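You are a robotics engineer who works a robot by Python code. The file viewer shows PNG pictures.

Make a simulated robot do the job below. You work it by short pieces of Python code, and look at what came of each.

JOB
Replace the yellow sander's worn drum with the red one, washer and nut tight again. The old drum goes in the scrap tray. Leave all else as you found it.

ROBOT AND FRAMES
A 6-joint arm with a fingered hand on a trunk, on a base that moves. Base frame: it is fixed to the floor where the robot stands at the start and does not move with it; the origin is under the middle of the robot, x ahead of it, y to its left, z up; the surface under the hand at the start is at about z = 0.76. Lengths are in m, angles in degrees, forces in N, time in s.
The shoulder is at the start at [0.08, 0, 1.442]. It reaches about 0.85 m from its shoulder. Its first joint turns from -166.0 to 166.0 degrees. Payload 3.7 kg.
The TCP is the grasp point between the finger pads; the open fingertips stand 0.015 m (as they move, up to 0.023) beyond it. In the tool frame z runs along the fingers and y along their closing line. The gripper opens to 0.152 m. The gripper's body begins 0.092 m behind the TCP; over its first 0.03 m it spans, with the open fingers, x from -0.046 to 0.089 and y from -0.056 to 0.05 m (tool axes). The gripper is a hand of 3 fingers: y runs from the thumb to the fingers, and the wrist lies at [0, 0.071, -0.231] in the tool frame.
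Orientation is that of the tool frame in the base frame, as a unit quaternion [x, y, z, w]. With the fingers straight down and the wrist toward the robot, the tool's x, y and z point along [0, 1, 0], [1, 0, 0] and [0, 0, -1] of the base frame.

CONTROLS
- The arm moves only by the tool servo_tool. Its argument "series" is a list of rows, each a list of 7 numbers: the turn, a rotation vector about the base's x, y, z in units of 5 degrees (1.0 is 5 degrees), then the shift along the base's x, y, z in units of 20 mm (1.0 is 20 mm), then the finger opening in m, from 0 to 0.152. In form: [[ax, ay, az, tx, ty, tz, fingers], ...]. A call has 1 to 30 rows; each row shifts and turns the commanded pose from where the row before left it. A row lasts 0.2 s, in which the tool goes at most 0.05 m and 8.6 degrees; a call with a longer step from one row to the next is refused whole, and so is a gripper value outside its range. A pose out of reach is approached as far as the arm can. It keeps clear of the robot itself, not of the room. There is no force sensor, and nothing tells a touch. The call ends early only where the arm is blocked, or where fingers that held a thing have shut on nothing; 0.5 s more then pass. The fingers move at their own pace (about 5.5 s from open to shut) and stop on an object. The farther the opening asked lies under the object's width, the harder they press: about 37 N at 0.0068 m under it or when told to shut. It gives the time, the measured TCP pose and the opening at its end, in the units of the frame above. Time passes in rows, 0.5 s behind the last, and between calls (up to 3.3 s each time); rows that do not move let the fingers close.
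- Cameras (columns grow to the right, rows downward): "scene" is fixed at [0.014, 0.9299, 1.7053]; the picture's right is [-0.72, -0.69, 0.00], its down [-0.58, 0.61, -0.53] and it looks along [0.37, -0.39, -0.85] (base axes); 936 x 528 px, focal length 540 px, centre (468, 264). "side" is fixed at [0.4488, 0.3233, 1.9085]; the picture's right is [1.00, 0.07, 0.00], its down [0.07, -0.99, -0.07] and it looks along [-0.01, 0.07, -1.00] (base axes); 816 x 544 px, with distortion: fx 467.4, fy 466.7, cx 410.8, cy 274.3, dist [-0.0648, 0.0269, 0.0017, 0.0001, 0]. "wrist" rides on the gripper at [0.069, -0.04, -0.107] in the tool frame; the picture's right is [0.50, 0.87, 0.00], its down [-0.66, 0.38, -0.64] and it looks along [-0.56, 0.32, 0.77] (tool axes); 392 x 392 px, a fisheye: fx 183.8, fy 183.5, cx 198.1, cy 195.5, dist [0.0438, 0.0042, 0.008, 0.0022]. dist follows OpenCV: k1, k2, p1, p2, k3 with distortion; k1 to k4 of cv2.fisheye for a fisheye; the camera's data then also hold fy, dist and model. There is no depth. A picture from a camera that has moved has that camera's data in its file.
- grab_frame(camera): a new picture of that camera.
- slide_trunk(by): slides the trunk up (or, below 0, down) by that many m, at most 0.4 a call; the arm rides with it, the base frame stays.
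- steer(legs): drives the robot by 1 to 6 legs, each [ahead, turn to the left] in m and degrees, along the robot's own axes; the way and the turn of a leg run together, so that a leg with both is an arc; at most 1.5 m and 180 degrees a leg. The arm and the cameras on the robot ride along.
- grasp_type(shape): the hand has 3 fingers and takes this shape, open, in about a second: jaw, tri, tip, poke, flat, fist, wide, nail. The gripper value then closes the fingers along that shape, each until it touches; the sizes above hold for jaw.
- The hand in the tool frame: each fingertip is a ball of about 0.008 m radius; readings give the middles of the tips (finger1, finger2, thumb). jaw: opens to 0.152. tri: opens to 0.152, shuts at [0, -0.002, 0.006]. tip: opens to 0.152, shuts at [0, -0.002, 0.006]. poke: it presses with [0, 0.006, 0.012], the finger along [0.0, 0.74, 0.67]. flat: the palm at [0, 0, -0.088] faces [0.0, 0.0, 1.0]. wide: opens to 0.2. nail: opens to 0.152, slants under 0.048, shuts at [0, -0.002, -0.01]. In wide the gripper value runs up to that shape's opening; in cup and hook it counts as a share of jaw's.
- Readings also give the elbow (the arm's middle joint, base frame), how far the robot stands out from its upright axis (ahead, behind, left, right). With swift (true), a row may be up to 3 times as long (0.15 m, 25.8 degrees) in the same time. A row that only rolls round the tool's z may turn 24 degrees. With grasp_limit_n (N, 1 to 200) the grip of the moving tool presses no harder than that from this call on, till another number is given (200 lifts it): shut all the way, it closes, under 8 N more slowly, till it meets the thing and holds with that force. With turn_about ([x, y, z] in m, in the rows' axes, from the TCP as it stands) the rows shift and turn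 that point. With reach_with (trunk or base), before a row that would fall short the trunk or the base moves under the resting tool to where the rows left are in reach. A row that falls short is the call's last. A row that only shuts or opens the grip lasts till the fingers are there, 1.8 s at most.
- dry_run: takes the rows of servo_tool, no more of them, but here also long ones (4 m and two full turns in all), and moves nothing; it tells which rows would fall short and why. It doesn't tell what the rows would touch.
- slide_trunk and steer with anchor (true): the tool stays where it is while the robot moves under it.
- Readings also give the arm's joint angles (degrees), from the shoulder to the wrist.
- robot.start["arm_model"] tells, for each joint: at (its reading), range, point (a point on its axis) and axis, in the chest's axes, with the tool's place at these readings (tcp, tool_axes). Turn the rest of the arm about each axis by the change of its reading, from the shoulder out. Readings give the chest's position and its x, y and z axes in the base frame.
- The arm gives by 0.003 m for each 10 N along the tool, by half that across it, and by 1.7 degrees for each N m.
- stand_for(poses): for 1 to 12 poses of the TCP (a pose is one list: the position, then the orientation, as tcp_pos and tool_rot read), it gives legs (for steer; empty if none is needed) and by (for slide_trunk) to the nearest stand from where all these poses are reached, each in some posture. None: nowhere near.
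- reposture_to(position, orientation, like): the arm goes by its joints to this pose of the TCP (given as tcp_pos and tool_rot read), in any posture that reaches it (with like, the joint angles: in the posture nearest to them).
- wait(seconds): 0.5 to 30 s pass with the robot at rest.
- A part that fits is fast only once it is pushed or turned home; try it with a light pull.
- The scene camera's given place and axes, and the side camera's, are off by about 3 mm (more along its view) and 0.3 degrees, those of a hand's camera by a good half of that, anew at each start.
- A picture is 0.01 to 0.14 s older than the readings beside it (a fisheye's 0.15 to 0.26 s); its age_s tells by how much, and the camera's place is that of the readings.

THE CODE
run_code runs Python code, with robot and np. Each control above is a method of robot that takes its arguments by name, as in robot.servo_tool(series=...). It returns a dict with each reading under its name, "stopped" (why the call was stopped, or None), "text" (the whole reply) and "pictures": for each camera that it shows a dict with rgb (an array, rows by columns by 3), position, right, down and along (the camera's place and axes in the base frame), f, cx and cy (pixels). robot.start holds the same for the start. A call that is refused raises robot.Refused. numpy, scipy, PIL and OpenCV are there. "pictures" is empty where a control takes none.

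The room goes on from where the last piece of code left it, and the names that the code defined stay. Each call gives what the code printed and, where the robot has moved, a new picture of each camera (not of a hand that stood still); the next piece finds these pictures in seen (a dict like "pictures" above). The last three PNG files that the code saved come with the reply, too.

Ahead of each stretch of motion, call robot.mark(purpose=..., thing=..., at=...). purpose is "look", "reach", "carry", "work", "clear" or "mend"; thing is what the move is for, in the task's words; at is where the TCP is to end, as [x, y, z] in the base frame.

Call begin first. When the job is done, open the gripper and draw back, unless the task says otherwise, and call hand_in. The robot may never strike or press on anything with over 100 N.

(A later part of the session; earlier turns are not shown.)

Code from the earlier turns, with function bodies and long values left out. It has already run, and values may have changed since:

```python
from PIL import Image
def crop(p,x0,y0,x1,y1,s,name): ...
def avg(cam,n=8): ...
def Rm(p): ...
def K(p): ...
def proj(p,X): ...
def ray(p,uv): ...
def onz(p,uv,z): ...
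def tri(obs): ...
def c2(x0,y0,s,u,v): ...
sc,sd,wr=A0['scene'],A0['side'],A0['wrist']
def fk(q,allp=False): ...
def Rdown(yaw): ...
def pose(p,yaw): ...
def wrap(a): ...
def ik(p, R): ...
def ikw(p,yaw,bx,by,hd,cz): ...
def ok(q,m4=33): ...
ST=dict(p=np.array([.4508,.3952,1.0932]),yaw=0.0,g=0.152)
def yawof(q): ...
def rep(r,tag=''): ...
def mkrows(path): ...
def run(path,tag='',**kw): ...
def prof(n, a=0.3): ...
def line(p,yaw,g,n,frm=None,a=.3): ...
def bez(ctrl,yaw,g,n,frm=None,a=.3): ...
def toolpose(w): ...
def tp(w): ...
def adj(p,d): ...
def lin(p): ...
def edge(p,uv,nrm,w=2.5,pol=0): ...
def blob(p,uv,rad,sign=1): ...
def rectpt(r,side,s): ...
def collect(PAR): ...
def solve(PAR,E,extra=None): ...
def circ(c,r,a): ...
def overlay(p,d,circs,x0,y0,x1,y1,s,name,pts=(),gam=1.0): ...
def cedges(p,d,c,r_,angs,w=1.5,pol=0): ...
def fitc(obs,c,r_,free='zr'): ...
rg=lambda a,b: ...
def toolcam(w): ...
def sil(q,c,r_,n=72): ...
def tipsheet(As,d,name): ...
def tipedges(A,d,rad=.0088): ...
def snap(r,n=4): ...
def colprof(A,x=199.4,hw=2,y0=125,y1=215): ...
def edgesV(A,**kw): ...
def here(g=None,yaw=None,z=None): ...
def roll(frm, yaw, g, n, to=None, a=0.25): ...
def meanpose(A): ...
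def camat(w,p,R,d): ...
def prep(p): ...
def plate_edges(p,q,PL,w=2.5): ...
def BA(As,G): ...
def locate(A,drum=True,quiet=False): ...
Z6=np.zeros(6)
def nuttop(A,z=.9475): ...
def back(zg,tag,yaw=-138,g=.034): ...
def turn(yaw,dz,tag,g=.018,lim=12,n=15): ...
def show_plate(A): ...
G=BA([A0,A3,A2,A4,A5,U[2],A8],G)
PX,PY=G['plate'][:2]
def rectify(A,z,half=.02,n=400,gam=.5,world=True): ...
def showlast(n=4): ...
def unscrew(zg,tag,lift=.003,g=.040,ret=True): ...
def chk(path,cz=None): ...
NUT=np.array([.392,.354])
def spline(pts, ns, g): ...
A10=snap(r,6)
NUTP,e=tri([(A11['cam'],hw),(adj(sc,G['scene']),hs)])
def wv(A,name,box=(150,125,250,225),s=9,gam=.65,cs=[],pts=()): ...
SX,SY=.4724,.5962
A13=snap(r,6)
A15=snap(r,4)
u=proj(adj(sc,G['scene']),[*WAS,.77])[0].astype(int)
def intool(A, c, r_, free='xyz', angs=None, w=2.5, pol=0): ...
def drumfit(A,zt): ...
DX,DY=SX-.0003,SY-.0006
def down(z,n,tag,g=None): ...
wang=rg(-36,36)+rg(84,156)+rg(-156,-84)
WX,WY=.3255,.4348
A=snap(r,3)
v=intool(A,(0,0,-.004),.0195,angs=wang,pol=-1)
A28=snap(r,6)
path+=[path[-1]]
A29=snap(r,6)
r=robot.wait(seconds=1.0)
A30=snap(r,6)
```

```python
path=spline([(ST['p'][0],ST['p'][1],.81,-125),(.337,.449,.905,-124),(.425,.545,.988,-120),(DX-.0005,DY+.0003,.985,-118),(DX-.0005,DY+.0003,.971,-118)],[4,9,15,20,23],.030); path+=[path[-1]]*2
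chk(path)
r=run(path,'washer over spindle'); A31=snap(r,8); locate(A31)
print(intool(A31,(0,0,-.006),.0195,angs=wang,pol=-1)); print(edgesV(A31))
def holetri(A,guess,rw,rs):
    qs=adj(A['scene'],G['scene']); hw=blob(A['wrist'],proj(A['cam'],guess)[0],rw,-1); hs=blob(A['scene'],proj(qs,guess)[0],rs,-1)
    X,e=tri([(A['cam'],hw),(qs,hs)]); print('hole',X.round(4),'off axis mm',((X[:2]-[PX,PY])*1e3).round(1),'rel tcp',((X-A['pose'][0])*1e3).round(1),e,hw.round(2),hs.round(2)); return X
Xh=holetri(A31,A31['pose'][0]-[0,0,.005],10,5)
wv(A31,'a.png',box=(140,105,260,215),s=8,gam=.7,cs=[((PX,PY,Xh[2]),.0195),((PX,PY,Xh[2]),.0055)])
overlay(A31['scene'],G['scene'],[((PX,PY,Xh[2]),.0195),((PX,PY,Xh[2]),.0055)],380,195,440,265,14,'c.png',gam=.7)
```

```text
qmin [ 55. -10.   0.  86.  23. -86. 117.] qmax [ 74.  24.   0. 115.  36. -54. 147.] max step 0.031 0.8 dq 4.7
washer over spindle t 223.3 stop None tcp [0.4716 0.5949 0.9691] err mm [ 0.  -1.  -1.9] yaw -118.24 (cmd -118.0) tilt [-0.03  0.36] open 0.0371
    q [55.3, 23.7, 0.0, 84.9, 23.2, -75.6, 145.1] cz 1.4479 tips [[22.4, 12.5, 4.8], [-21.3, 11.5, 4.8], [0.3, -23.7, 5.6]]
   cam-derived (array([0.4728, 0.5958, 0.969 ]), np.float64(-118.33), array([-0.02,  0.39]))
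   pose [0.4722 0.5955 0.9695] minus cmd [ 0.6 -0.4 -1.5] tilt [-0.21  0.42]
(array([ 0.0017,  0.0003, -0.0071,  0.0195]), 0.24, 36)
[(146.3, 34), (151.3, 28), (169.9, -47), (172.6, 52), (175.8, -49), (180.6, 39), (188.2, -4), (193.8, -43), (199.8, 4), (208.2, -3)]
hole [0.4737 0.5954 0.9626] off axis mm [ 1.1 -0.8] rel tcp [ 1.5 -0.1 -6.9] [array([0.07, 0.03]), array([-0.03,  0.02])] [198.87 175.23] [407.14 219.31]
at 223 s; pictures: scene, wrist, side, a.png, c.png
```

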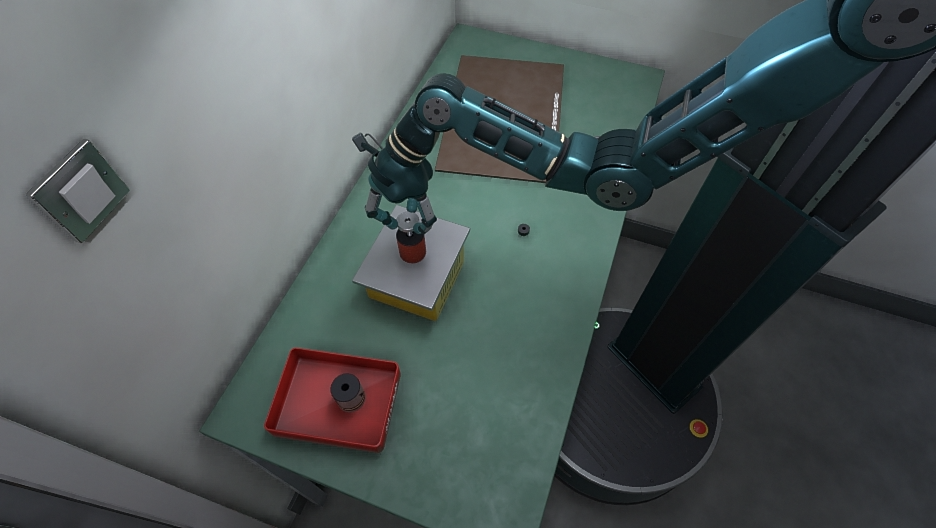

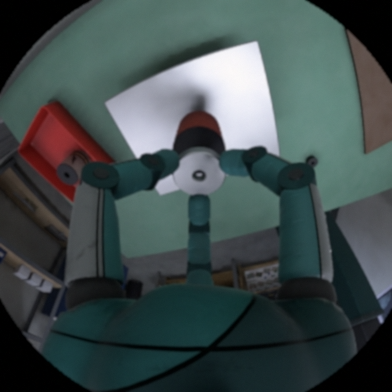

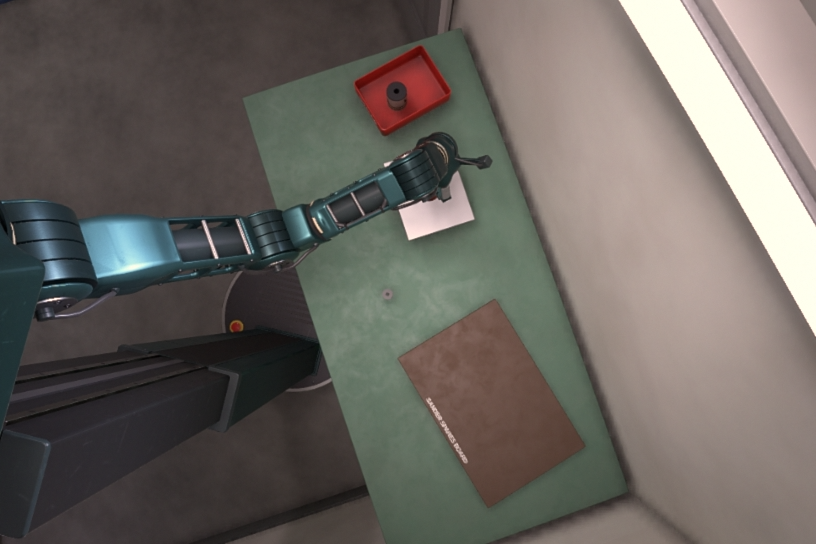

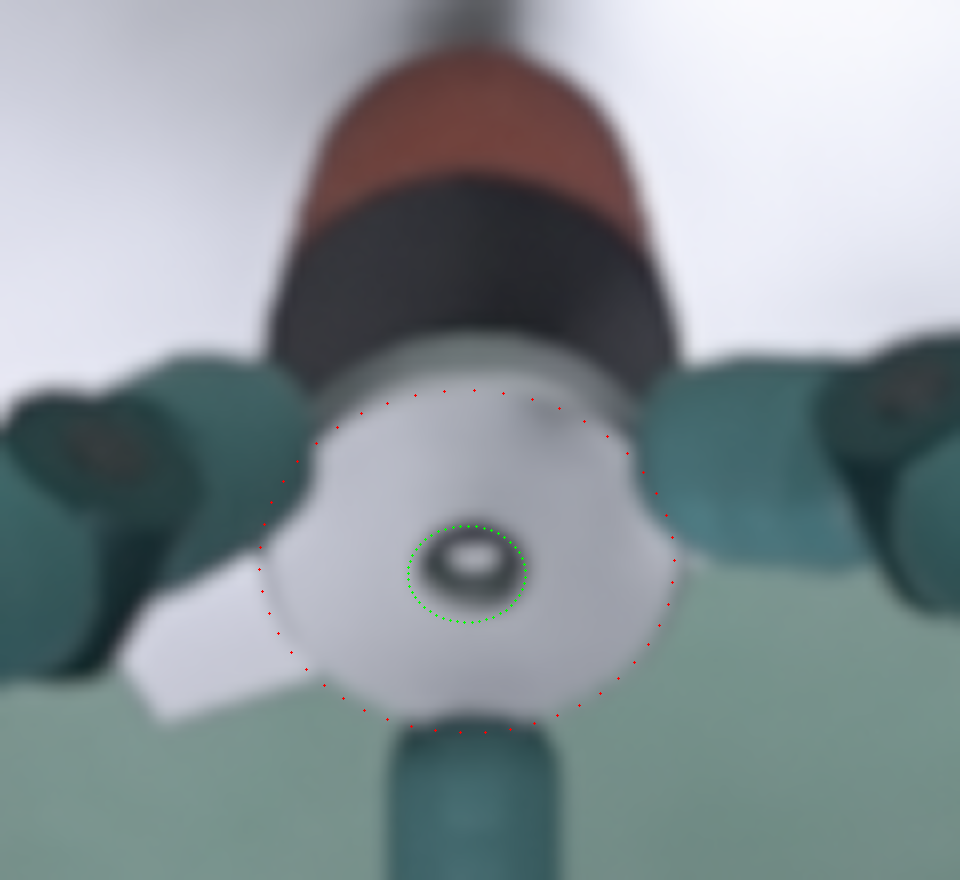

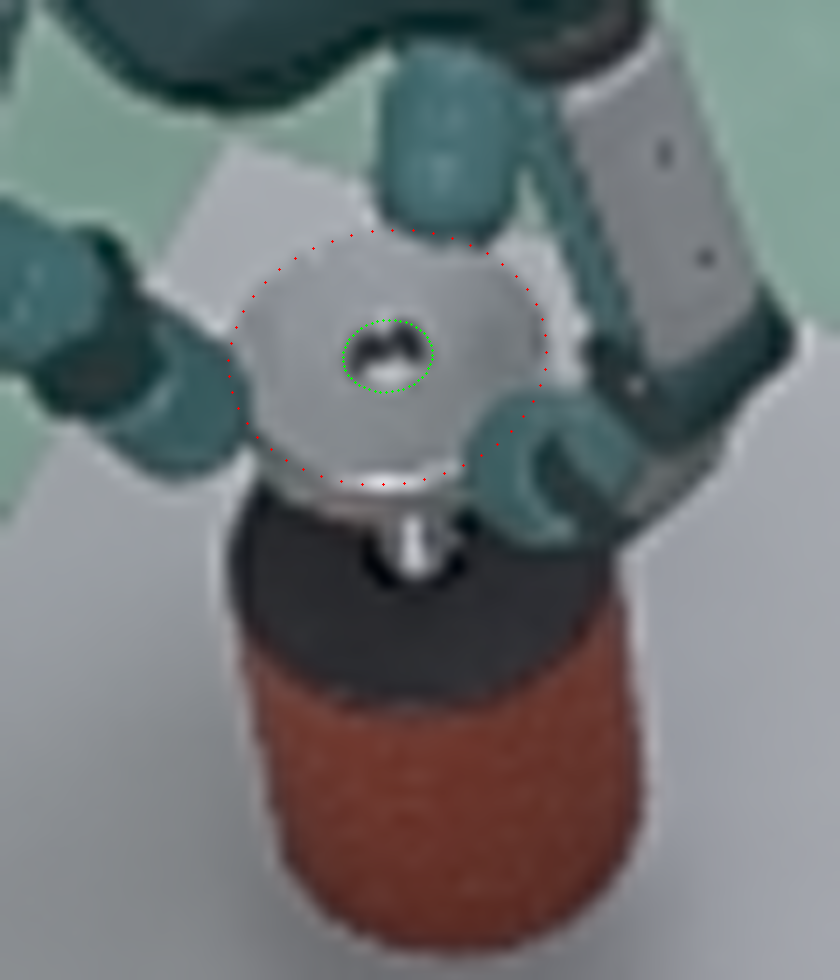

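```python
DX,DY=ST['p'][0]-.0005,ST['p'][1]+.0006
path=[(DX,DY,.9705,-118,.030)]; path+=line([DX,DY,.959],-118,.030,5,frm=path[-1]); path+=[path[-1]]
r=run(path,'washer onto tip'); A32=snap(r,4); locate(A32); print(edgesV(A32))
Image.fromarray(np.hstack([wv(X,None,box=(150,115,250,215),s=7,gam=.7) for X in (A31,A32)])).save('a.png')
overlay(A32['scene'],Z6,[],380,195,440,265,14,'c.png',gam=.7)
```

```text
washer onto tip t 225.2 stop None tcp [0.4726 0.5964 0.9564] err mm [ 1.5 -0.1 -2.6] yaw -118.24 (cmd -118.0) tilt [-0.03  0.36] open 0.037
    q [55.2, 23.5, 0.0, 82.8, 23.4, -73.3, 144.3] cz 1.4479 tips [[22.4, 12.5, 4.8], [-21.3, 11.5, 4.8], [0.3, -23.7, 5.6]]
   cam-derived (array([0.4721, 0.5974, 0.9578]), np.float64(-118.33), array([-0.23,  0.36]))
   pose [0.4724 0.597  0.9577] minus cmd [ 1.3  0.5 -1.3] tilt [-0.26  0.38]
[(130.8, -11), (146.2, 31), (151.1, 26), (160.5, 3), (169.8, -41), (172.3, 22), (177.7, -25), (180.8, 42), (193.8, -39), (200.5, 4), (208.1, -2)]
at 225 s; pictures: scene, wrist, side, a.png, c.png
```

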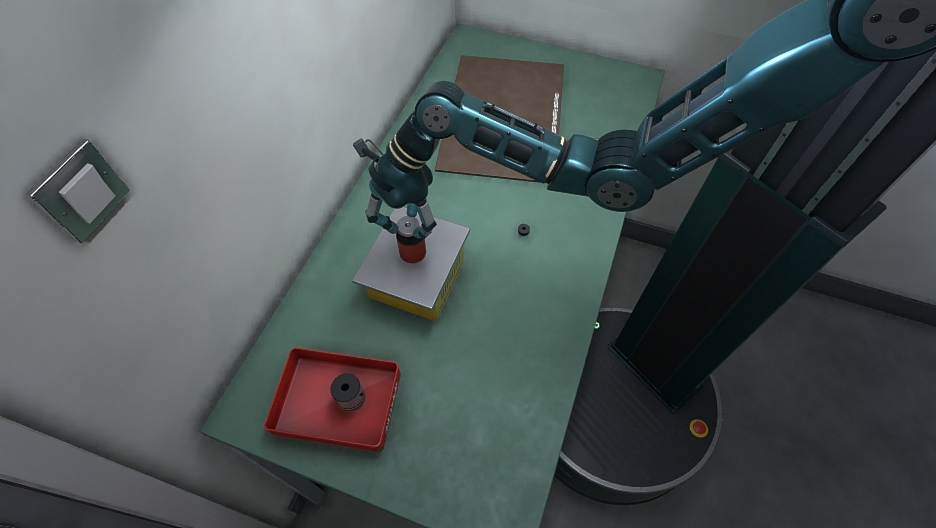

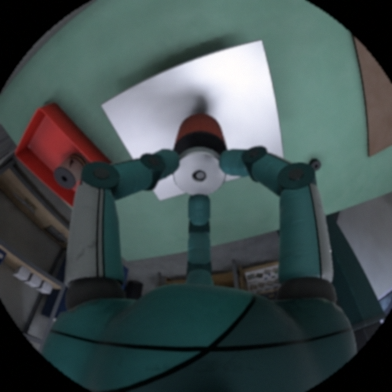

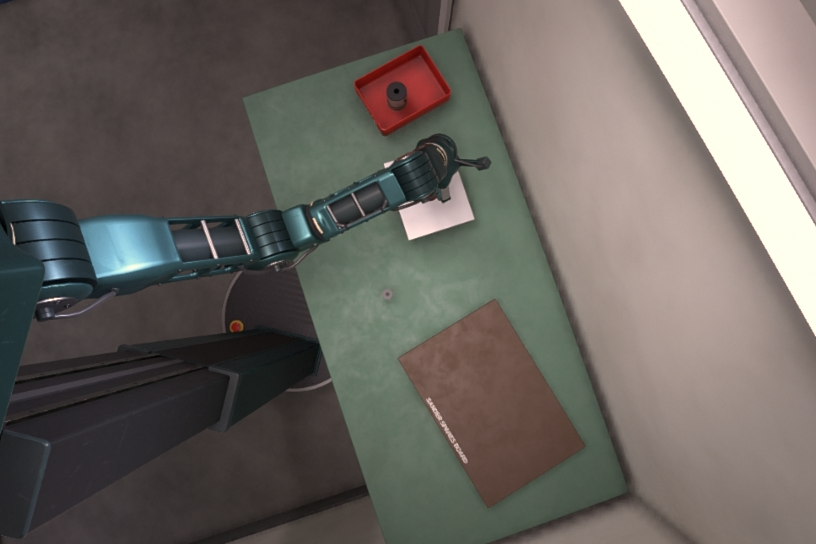

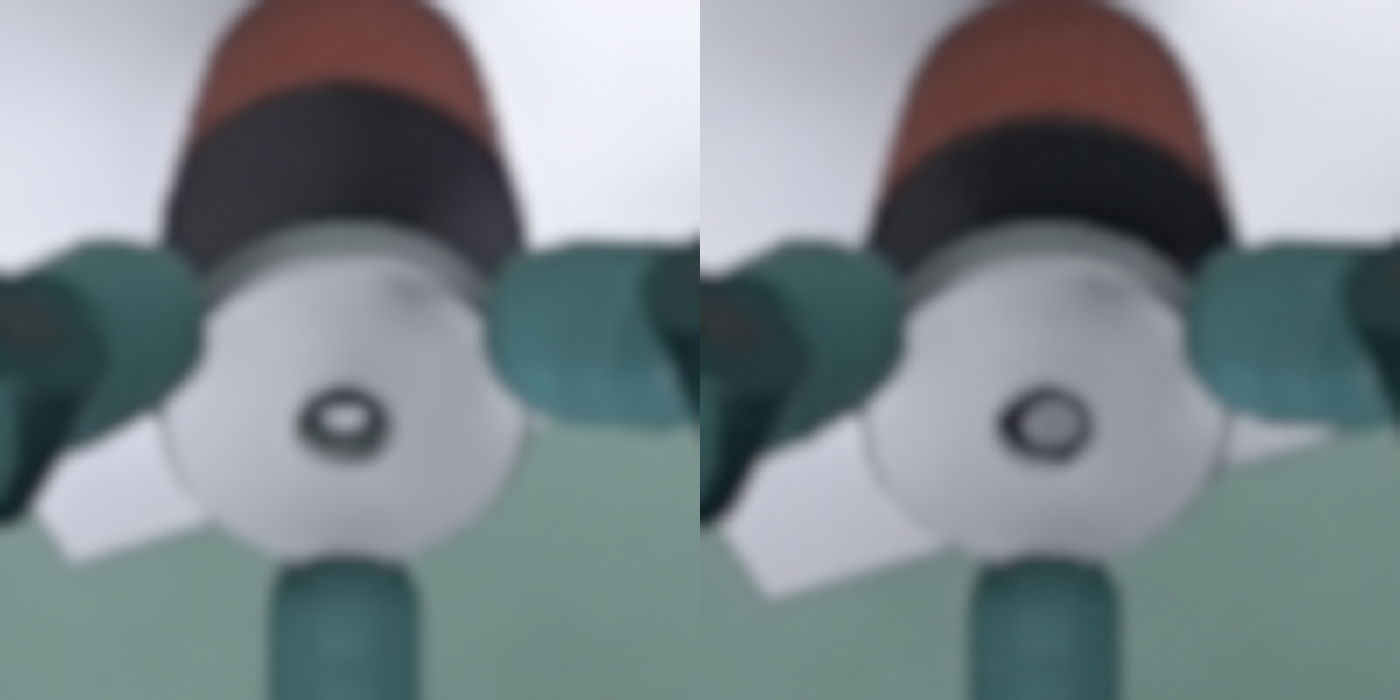

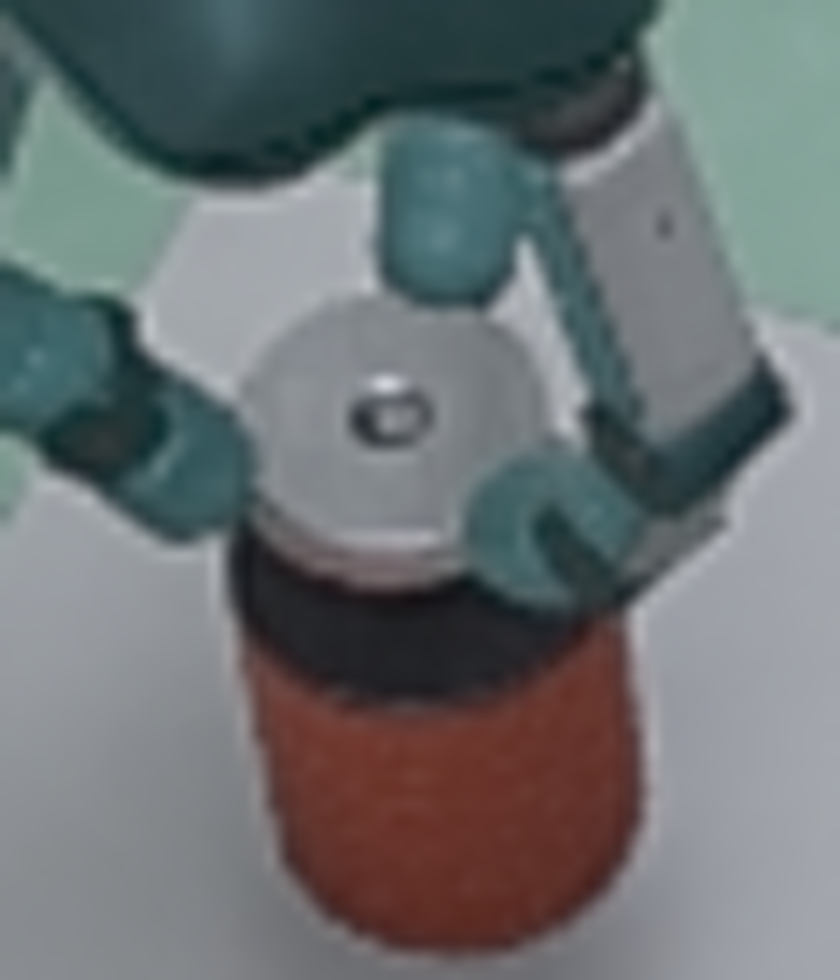

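```python
DX,DY=DX-.0002,DY-.0006
path=line([DX,DY,.939],-118,.030,5); path+=[path[-1]]
r=run(path,'washer seat')
robot.mark(purpose='clear',thing='washer',at=[float(DX),float(DY),0.972])
r=run([here(.054)],'release washer'); A33=snap(r,4); locate(A33); print(intool(A33,(0,0,-.007),.0195,angs=wang,pol=-1))
wv(A33,'a.png',box=(140,105,260,215),s=7,gam=.7)
NX,NY=NUTP[0]-.0008,NUTP[1]
robot.mark(purpose='reach',thing='nut',at=[float(NX),float(NY),0.776])
path=spline([(DX,DY,.973,-118),(.455,.545,.985,-115),(.405,.39,.91,-108),(NX,NY,.83,-105),(NX,NY,.793,-105)],[4,7,12,16,20],lambda i:.054 if i<5 else .042); path+=[path[-1]]
chk(path)
r=run(path,'over nut'); A34=snap(r,6); A34['pose']=meanpose(A34); A34['cam']=camat(A34['wrist'],*A34['pose'],G['wrist'])
Xh=holetri(A34,NUTP,8,3.5); print(intool(A34,(0,0,-.017),.0126))
Image.fromarray(np.hstack([overlay(X['scene'],Z6,[],385,210,440,270,12,None,gam=.7) for X in (A10,A34)])).save('c.png')
wv(A34,'b.png',box=(140,115,260,225),s=7,gam=.6)
```

```text
washer seat t 226.9 stop None tcp [0.4728 0.5958 0.9393] err mm [ 1.9 -0.1  0.3] yaw -118.24 (cmd -118.0) tilt [-0.03  0.36] open 0.0375
    q [55.3, 23.0, 0.0, 79.4, 24.0, -69.7, 142.5] cz 1.4479 tips [[22.4, 12.5, 4.8], [-21.3, 11.5, 4.8], [-0.4, -25.4, 5.0]]
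release washer t 228.1 stop None tcp [0.4723 0.5953 0.9378] err mm [ 1.4 -0.6 -1.2] yaw -118.24 (cmd -118.0) tilt [-0.03  0.36] open 0.0545
    q [55.3, 22.9, 0.0, 79.4, 24.0, -69.7, 142.5] cz 1.4478 tips [[29.9, 17.7, 5.5], [-30.1, 17.4, 5.8], [-0.1, -34.9, 6.1]]
   cam-derived (array([0.472 , 0.595 , 0.9377]), np.float64(-118.35), array([-0.12,  0.4 ]))
   pose [0.472  0.5955 0.9374] minus cmd [ 1.1 -0.4 -1.6] tilt [-0.19  0.37]
(array([ 0.0021,  0.0003, -0.0067,  0.0195]), 0.12, 28)
qmin [ 55.   5.   0.  71.  23. -92.  86.] qmax [ 91.  24.   0. 102.  41. -71. 145.] max step 0.0435 1.6 dq 7.5
over nut t 232.5 stop None tcp [0.3932 0.3572 0.7919] err mm [ 1.7  0.1 -1.1] yaw -105.06 (cmd -105.0) tilt [-0.11  0.02] open 0.0424
    q [91.1, 7.3, 0.0, 70.3, 41.0, -77.2, 85.9] cz 1.4479 tips [[24.3, 14.5, 5.0], [-24.7, 14.6, 6.6], [0.3, -29.5, 5.5]]
   cam-derived (array([0.3922, 0.357 , 0.7927]), np.float64(-105.14), array([0.01, 0.09]))
hole [0.3929 0.356  0.7743] off axis mm [ -79.7 -240.2] rel tcp [  0.2  -1.1 -17.9] [array([-0.1, -0.1]), array([ 0.05, -0.03])] [200.1  169.32] [523.5  227.92]
(array([ 0.0011, -0.0009, -0.0167,  0.0126]), 0.09, 33)
at 233 s; pictures: scene, wrist, side, a.png, c.png, b.png
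```

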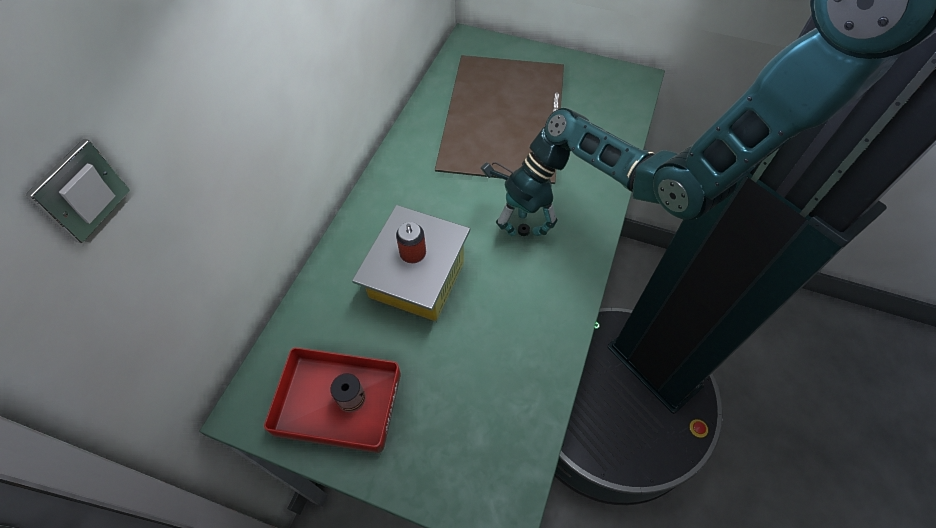

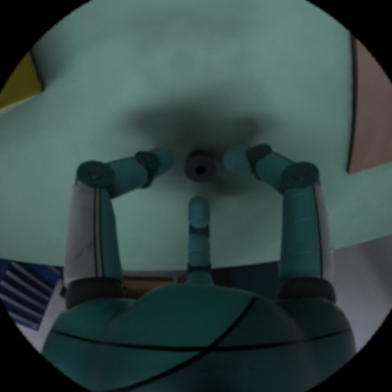

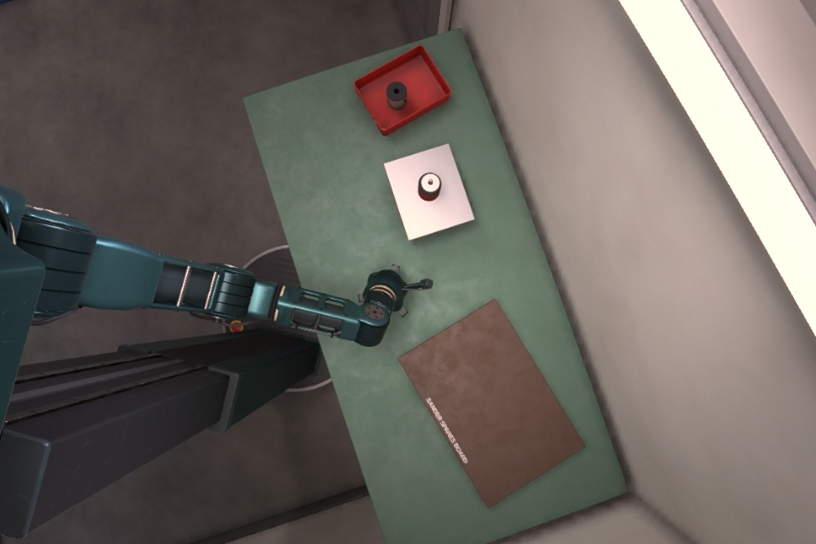

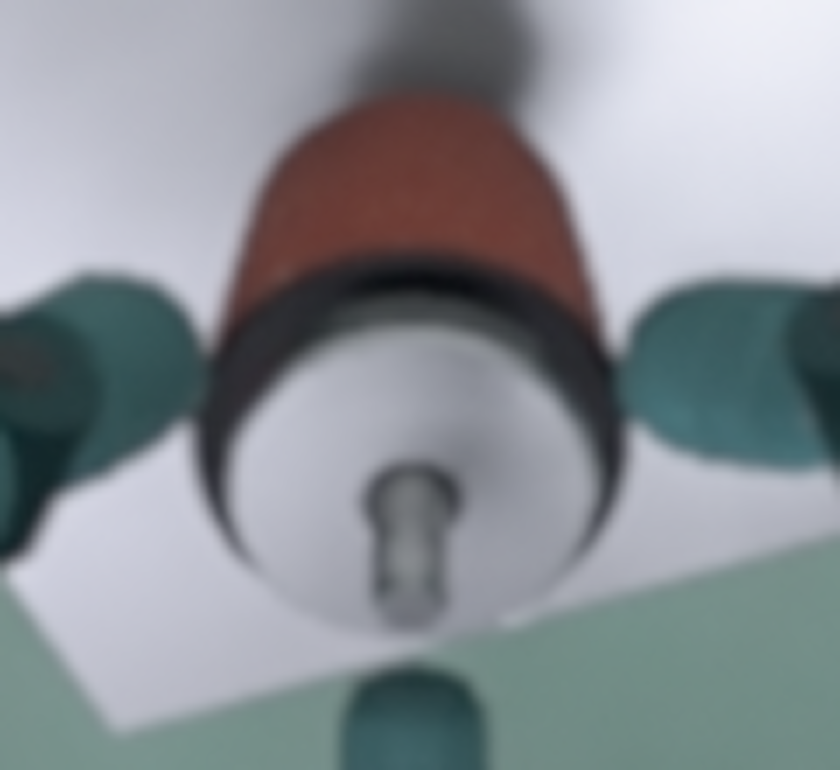

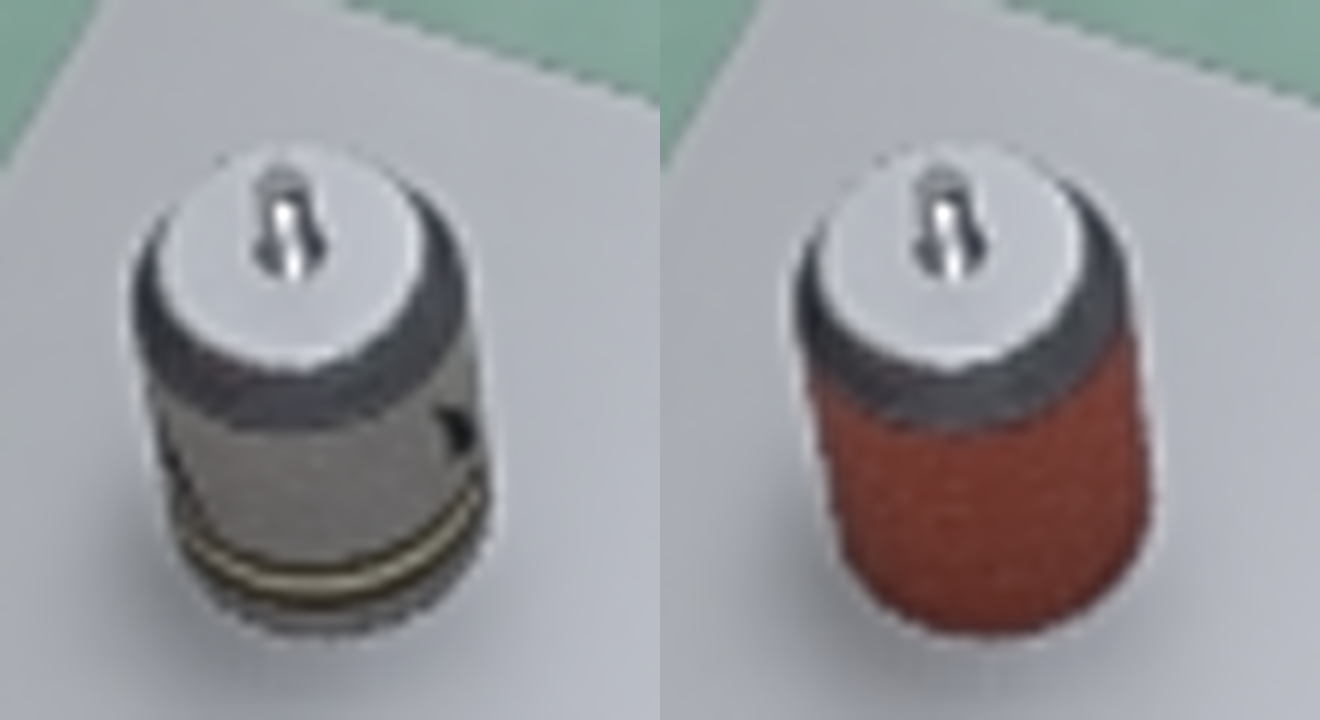

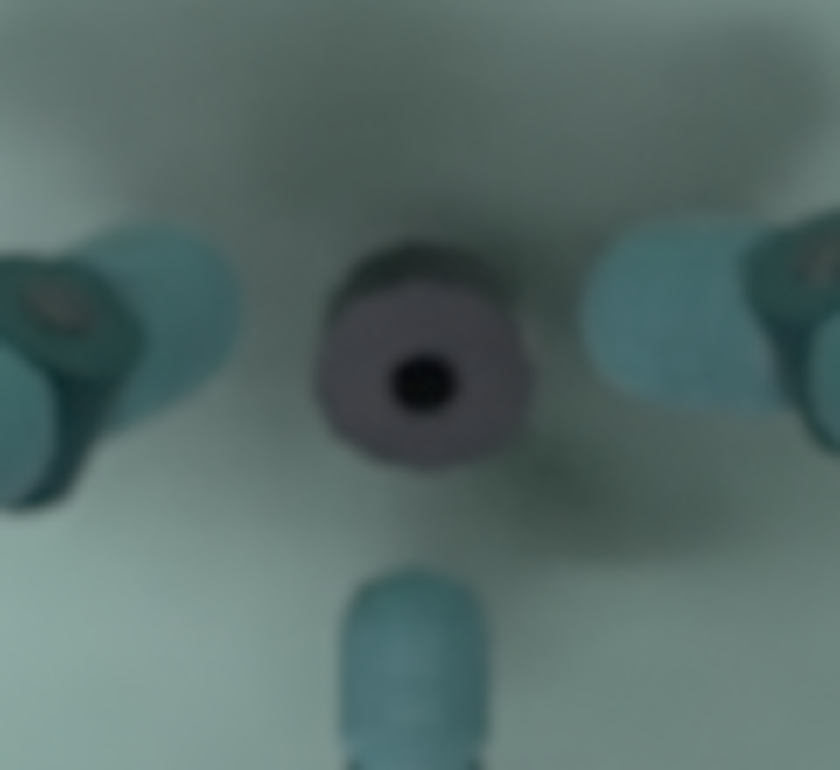

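```python
NX,NY=ST['p'][0],ST['p'][1]-.0009
path=line([NX,NY,.7762],-105,.034,4); path+=[path[-1]]+[path[-1][:4]+(.018,)]*3
r=run(path,'grip nut',grasp_limit_n=12); A35=snap(r,6); A35['pose']=meanpose(A35); A35['cam']=camat(A35['wrist'],*A35['pose'],G['wrist'])
Xh=holetri(A35,NUTP,9,3.5); nang=rg(-36,36)+rg(84,150)+rg(-150,-84); print(intool(A35,(0,0,0),.0126,angs=nang))
wv(A35,'b.png',box=(140,115,260,225),s=7,gam=.5)
u=proj(adj(sc,G['scene']),[*NUT,.77])[0].astype(int)
overlay(A35['scene'],Z6,[],u[0]-40,u[1]-45,u[0]+40,u[1]+25,12,'c.png',gam=.6)
```

```text
grip nut t 234.9 stop None tcp [0.3924 0.356  0.7759] err mm [ 0.9 -0.2 -0.3] yaw -105.17 (cmd -105.0) tilt [ 0. -0.] open 0.0245
    q [91.3, 8.4, 0.0, 65.0, 41.7, -74.2, 82.9] cz 1.4478 tips [[15.9, 9.3, 5.4], [-16.6, 8.5, 5.5], [-0.3, -18.3, 4.6]]
   cam-derived (array([0.3919, 0.3563, 0.7768]), np.float64(-105.14), array([-0.07,  0.04]))
hole [0.3923 0.356  0.7761] off axis mm [ -80.3 -240.2] rel tcp [ 0.2 -0.2 -0.2] [array([-0.31, -0.28]), array([ 0.12, -0.08])] [199.33 182.24] [523.7  227.61]
(array([ 0.0019, -0.    ,  0.0023,  0.0126]), 0.09, 24)
at 235 s; pictures: scene, wrist, side, b.png, c.png
```

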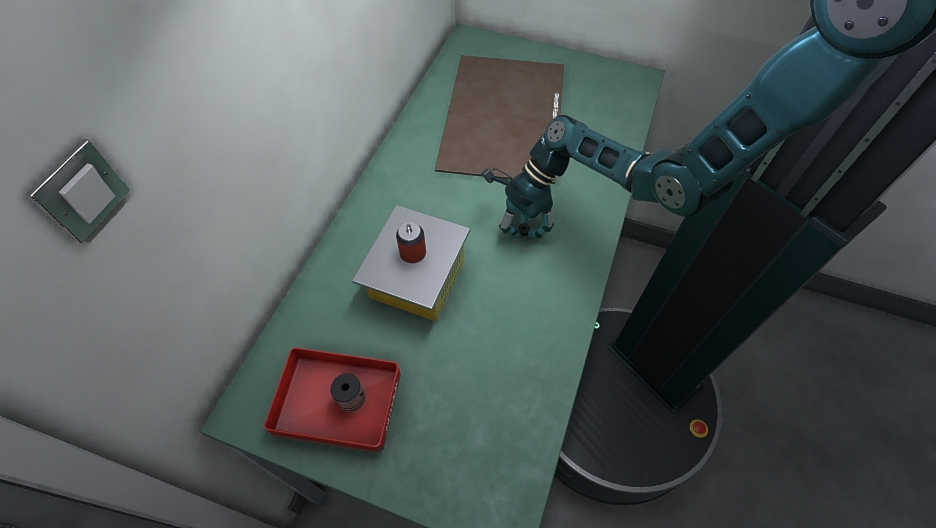

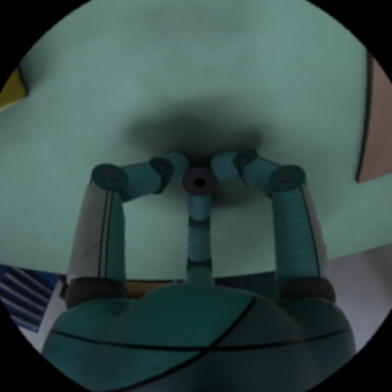

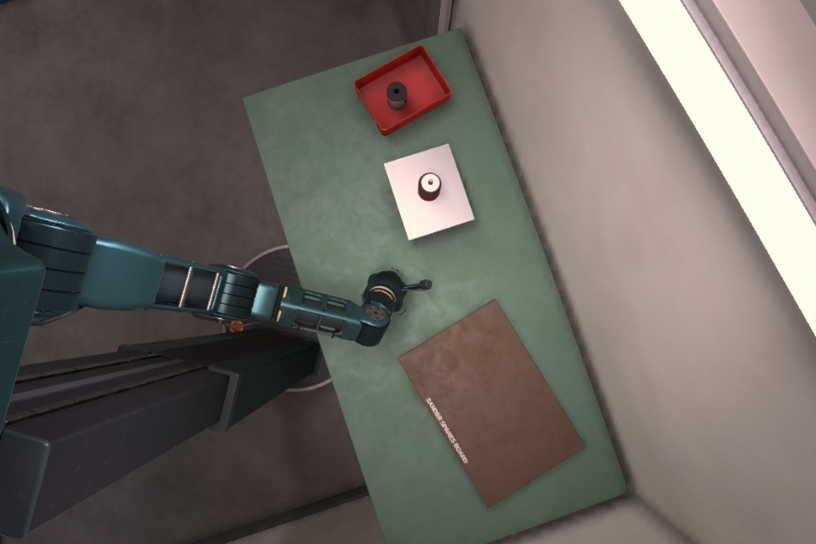

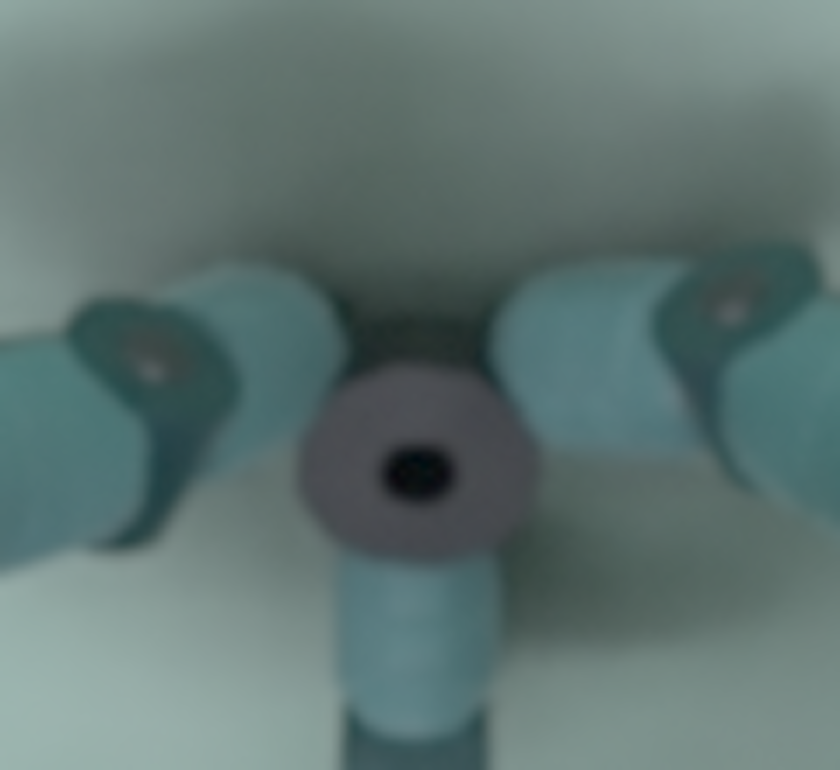

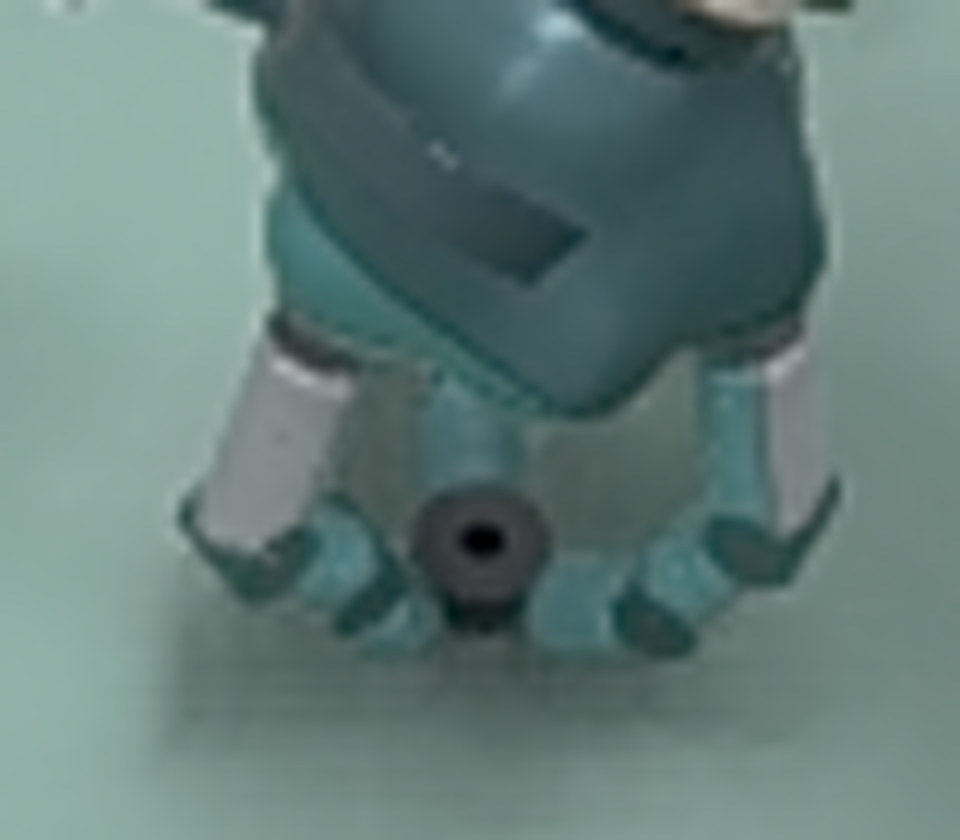

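```python
CZ=1.4478
robot.mark(purpose='carry',thing='nut',at=[SX,SY,0.951])
DX,DY=.4718,.5963
path=spline([(NX,NY,.805,-104),(.402,.385,.90,-90),(.455,.545,.985,-56),(DX,DY,.983,-40),(DX,DY,.970,-35)],[4,8,14,18,21],.018); path+=[path[-1]]*2
chk(path); d=robot.dry_run(series=mkrows(path))['text']; print(d)
if d.startswith('every'):
    r=run(path,'nut over spindle'); A36=snap(r,8); locate(A36)
    hw=blob(A36['wrist'],(199.3,182.2),9,-1); print(hw)
    for dz in (0,.001,.002): print(dz,((onz(A36['cam'],hw,A36['pose'][0][2]+dz)[0,:2]-[PX,PY])*1e3).round(1))
    z=A36['pose'][0][2]+.0005
    wv(A36,'a.png',box=(150,105,250,210),s=9,gam=.55,cs=[((PX,PY,z),.0125),((PX,PY,z),.0045),((PX,PY,.931),.0195),((PX,PY,.931),.0055),((PX,PY,.9221),.0256)])
    overlay(A36['scene'],G['scene'],[((PX,PY,z),.0125)],380,195,440,265,14,'c.png',gam=.7)
```

```text
qmin [  57.    6.    0.   51.   36. -114.   67.] qmax [ 91.  43.   0.  94.  43. -75.  95.] max step 0.038 6.2 dq 6.2
every row is in reach
fingertips at the last pose, as now bent (base frame): [[0.49, 0.604, 0.964], [0.471, 0.578, 0.964], [0.458, 0.607, 0.964]]
nut over spindle t 240.0 stop None tcp [0.4724 0.5962 0.9675] err mm [ 0.6 -0.1 -2.5] yaw -35.23 (cmd -35.0) tilt [-0.15 -0.46] open 0.0243
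    q [57.3, 42.9, 0.0, 50.0, 36.3, -111.8, 67.4] cz 1.4479 tips [[15.9, 9.3, 5.4], [-15.0, 8.7, 5.4], [-0.3, -18.3, 4.6]]
   cam-derived (array([0.4719, 0.5975, 0.9688]), np.float64(-35.35), array([-0.1 , -0.21]))
   pose [0.4721 0.596  0.969 ] minus cmd [ 0.3 -0.3 -1. ] tilt [-0.14 -0.34]
[199.28571011 181.86150354]
0 [-0.   0.2]
0.001 [0.  0.9]
0.002 [0.1 1.7]
at 240 s; pictures: scene, wrist, side, a.png, c.png
```

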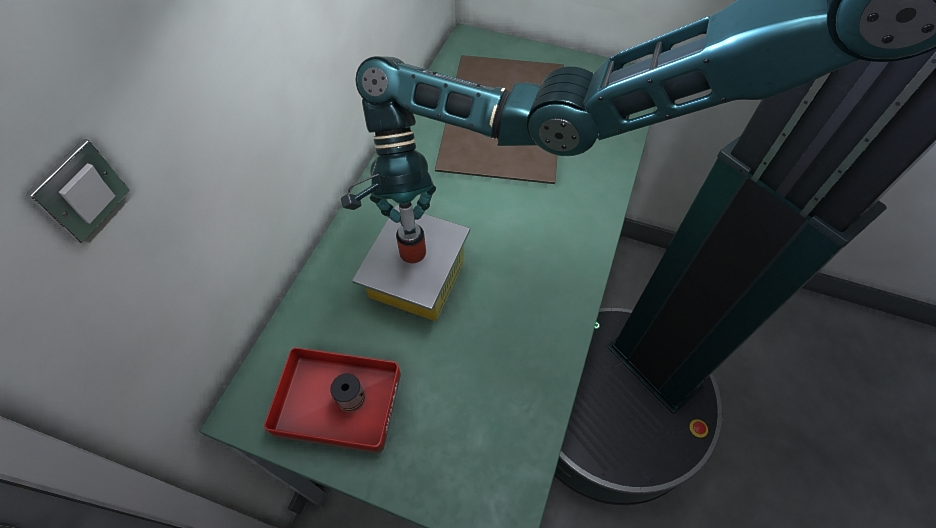

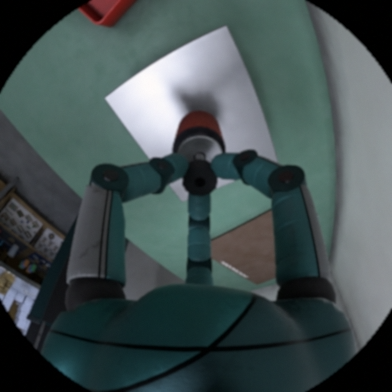

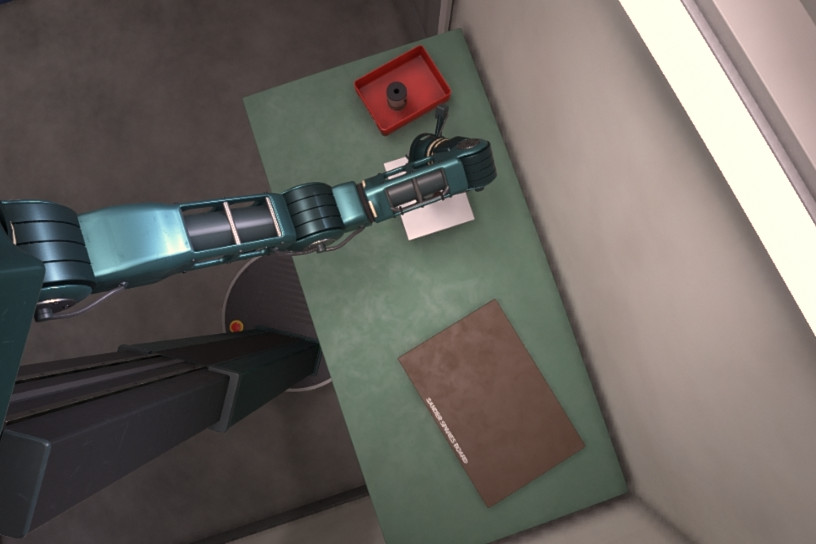

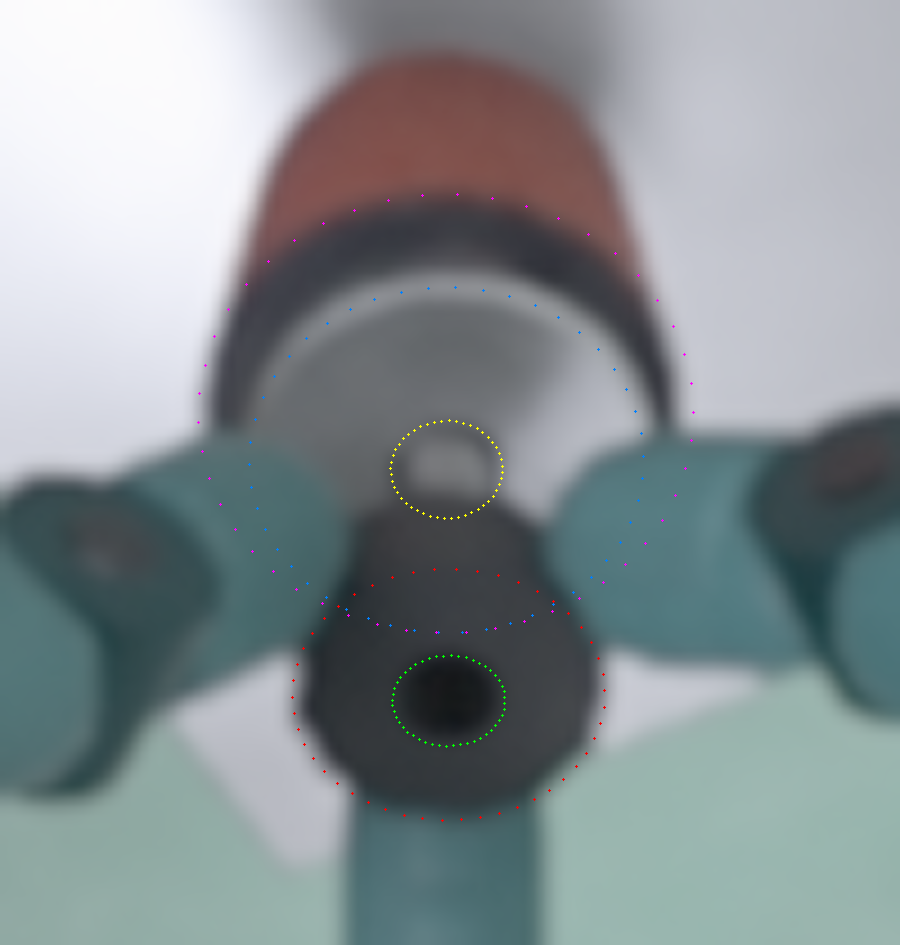

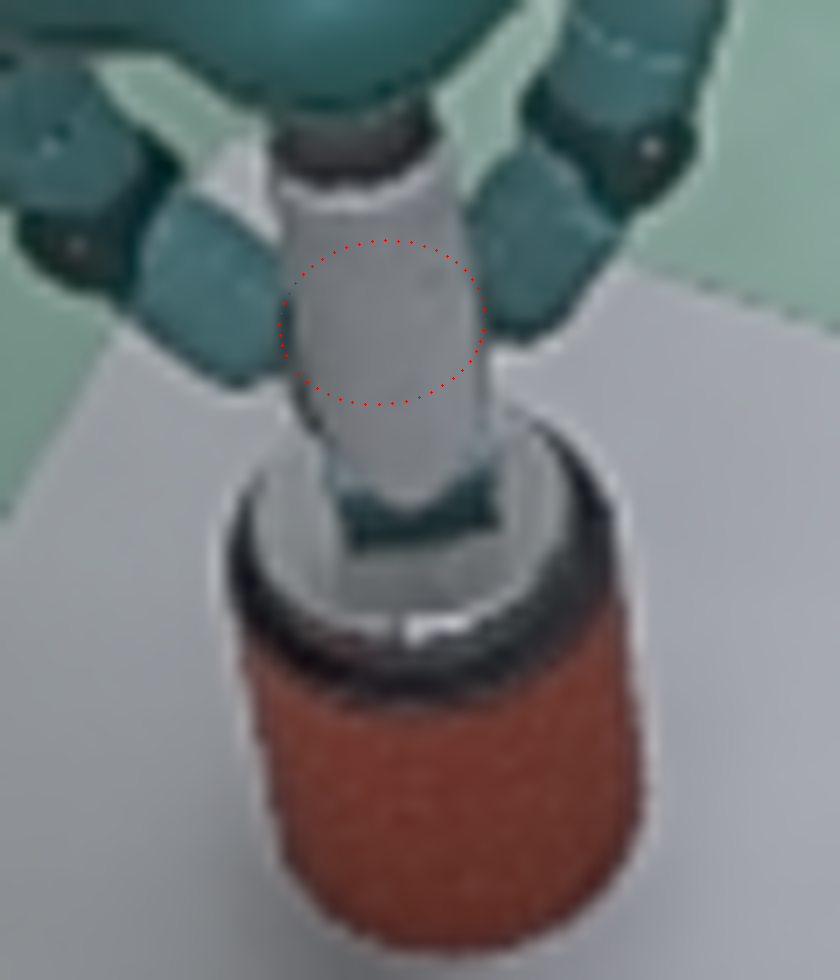

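```python
DY-=.0002
path=line([DX,DY,.9585],-33,.018,5); path+=[path[-1]]
r=run(path,'nut onto tip'); A37=snap(r,6); locate(A37)
hw=blob(A37['wrist'],(199.3,182.2),9,-1); print(hw)
Image.fromarray(np.hstack([wv(X,None,box=(165,115,235,210),s=8,gam=.5) for X in (A36,A37)])).save('a.png')
```

```text
nut onto tip t 241.7 stop None tcp [0.4708 0.596  0.9573] err mm [-1.  -0.1 -1.2] yaw -33.18 (cmd -33.0) tilt [-0.3  -0.16] open 0.0243
    q [57.1, 44.1, 0.0, 45.2, 35.0, -110.1, 63.5] cz 1.4479 tips [[15.9, 9.3, 5.4], [-15.0, 8.7, 5.4], [-0.3, -18.3, 4.6]]
   cam-derived (array([0.4734, 0.5955, 0.9574]), np.float64(-33.24), array([-0.19, -0.27]))
   pose [0.472  0.5957 0.9579] minus cmd [ 0.2 -0.4 -0.6] tilt [-0.23 -0.3 ]
[199.07439358 181.89751181]
at 242 s; pictures: scene, wrist, side, a.png
```

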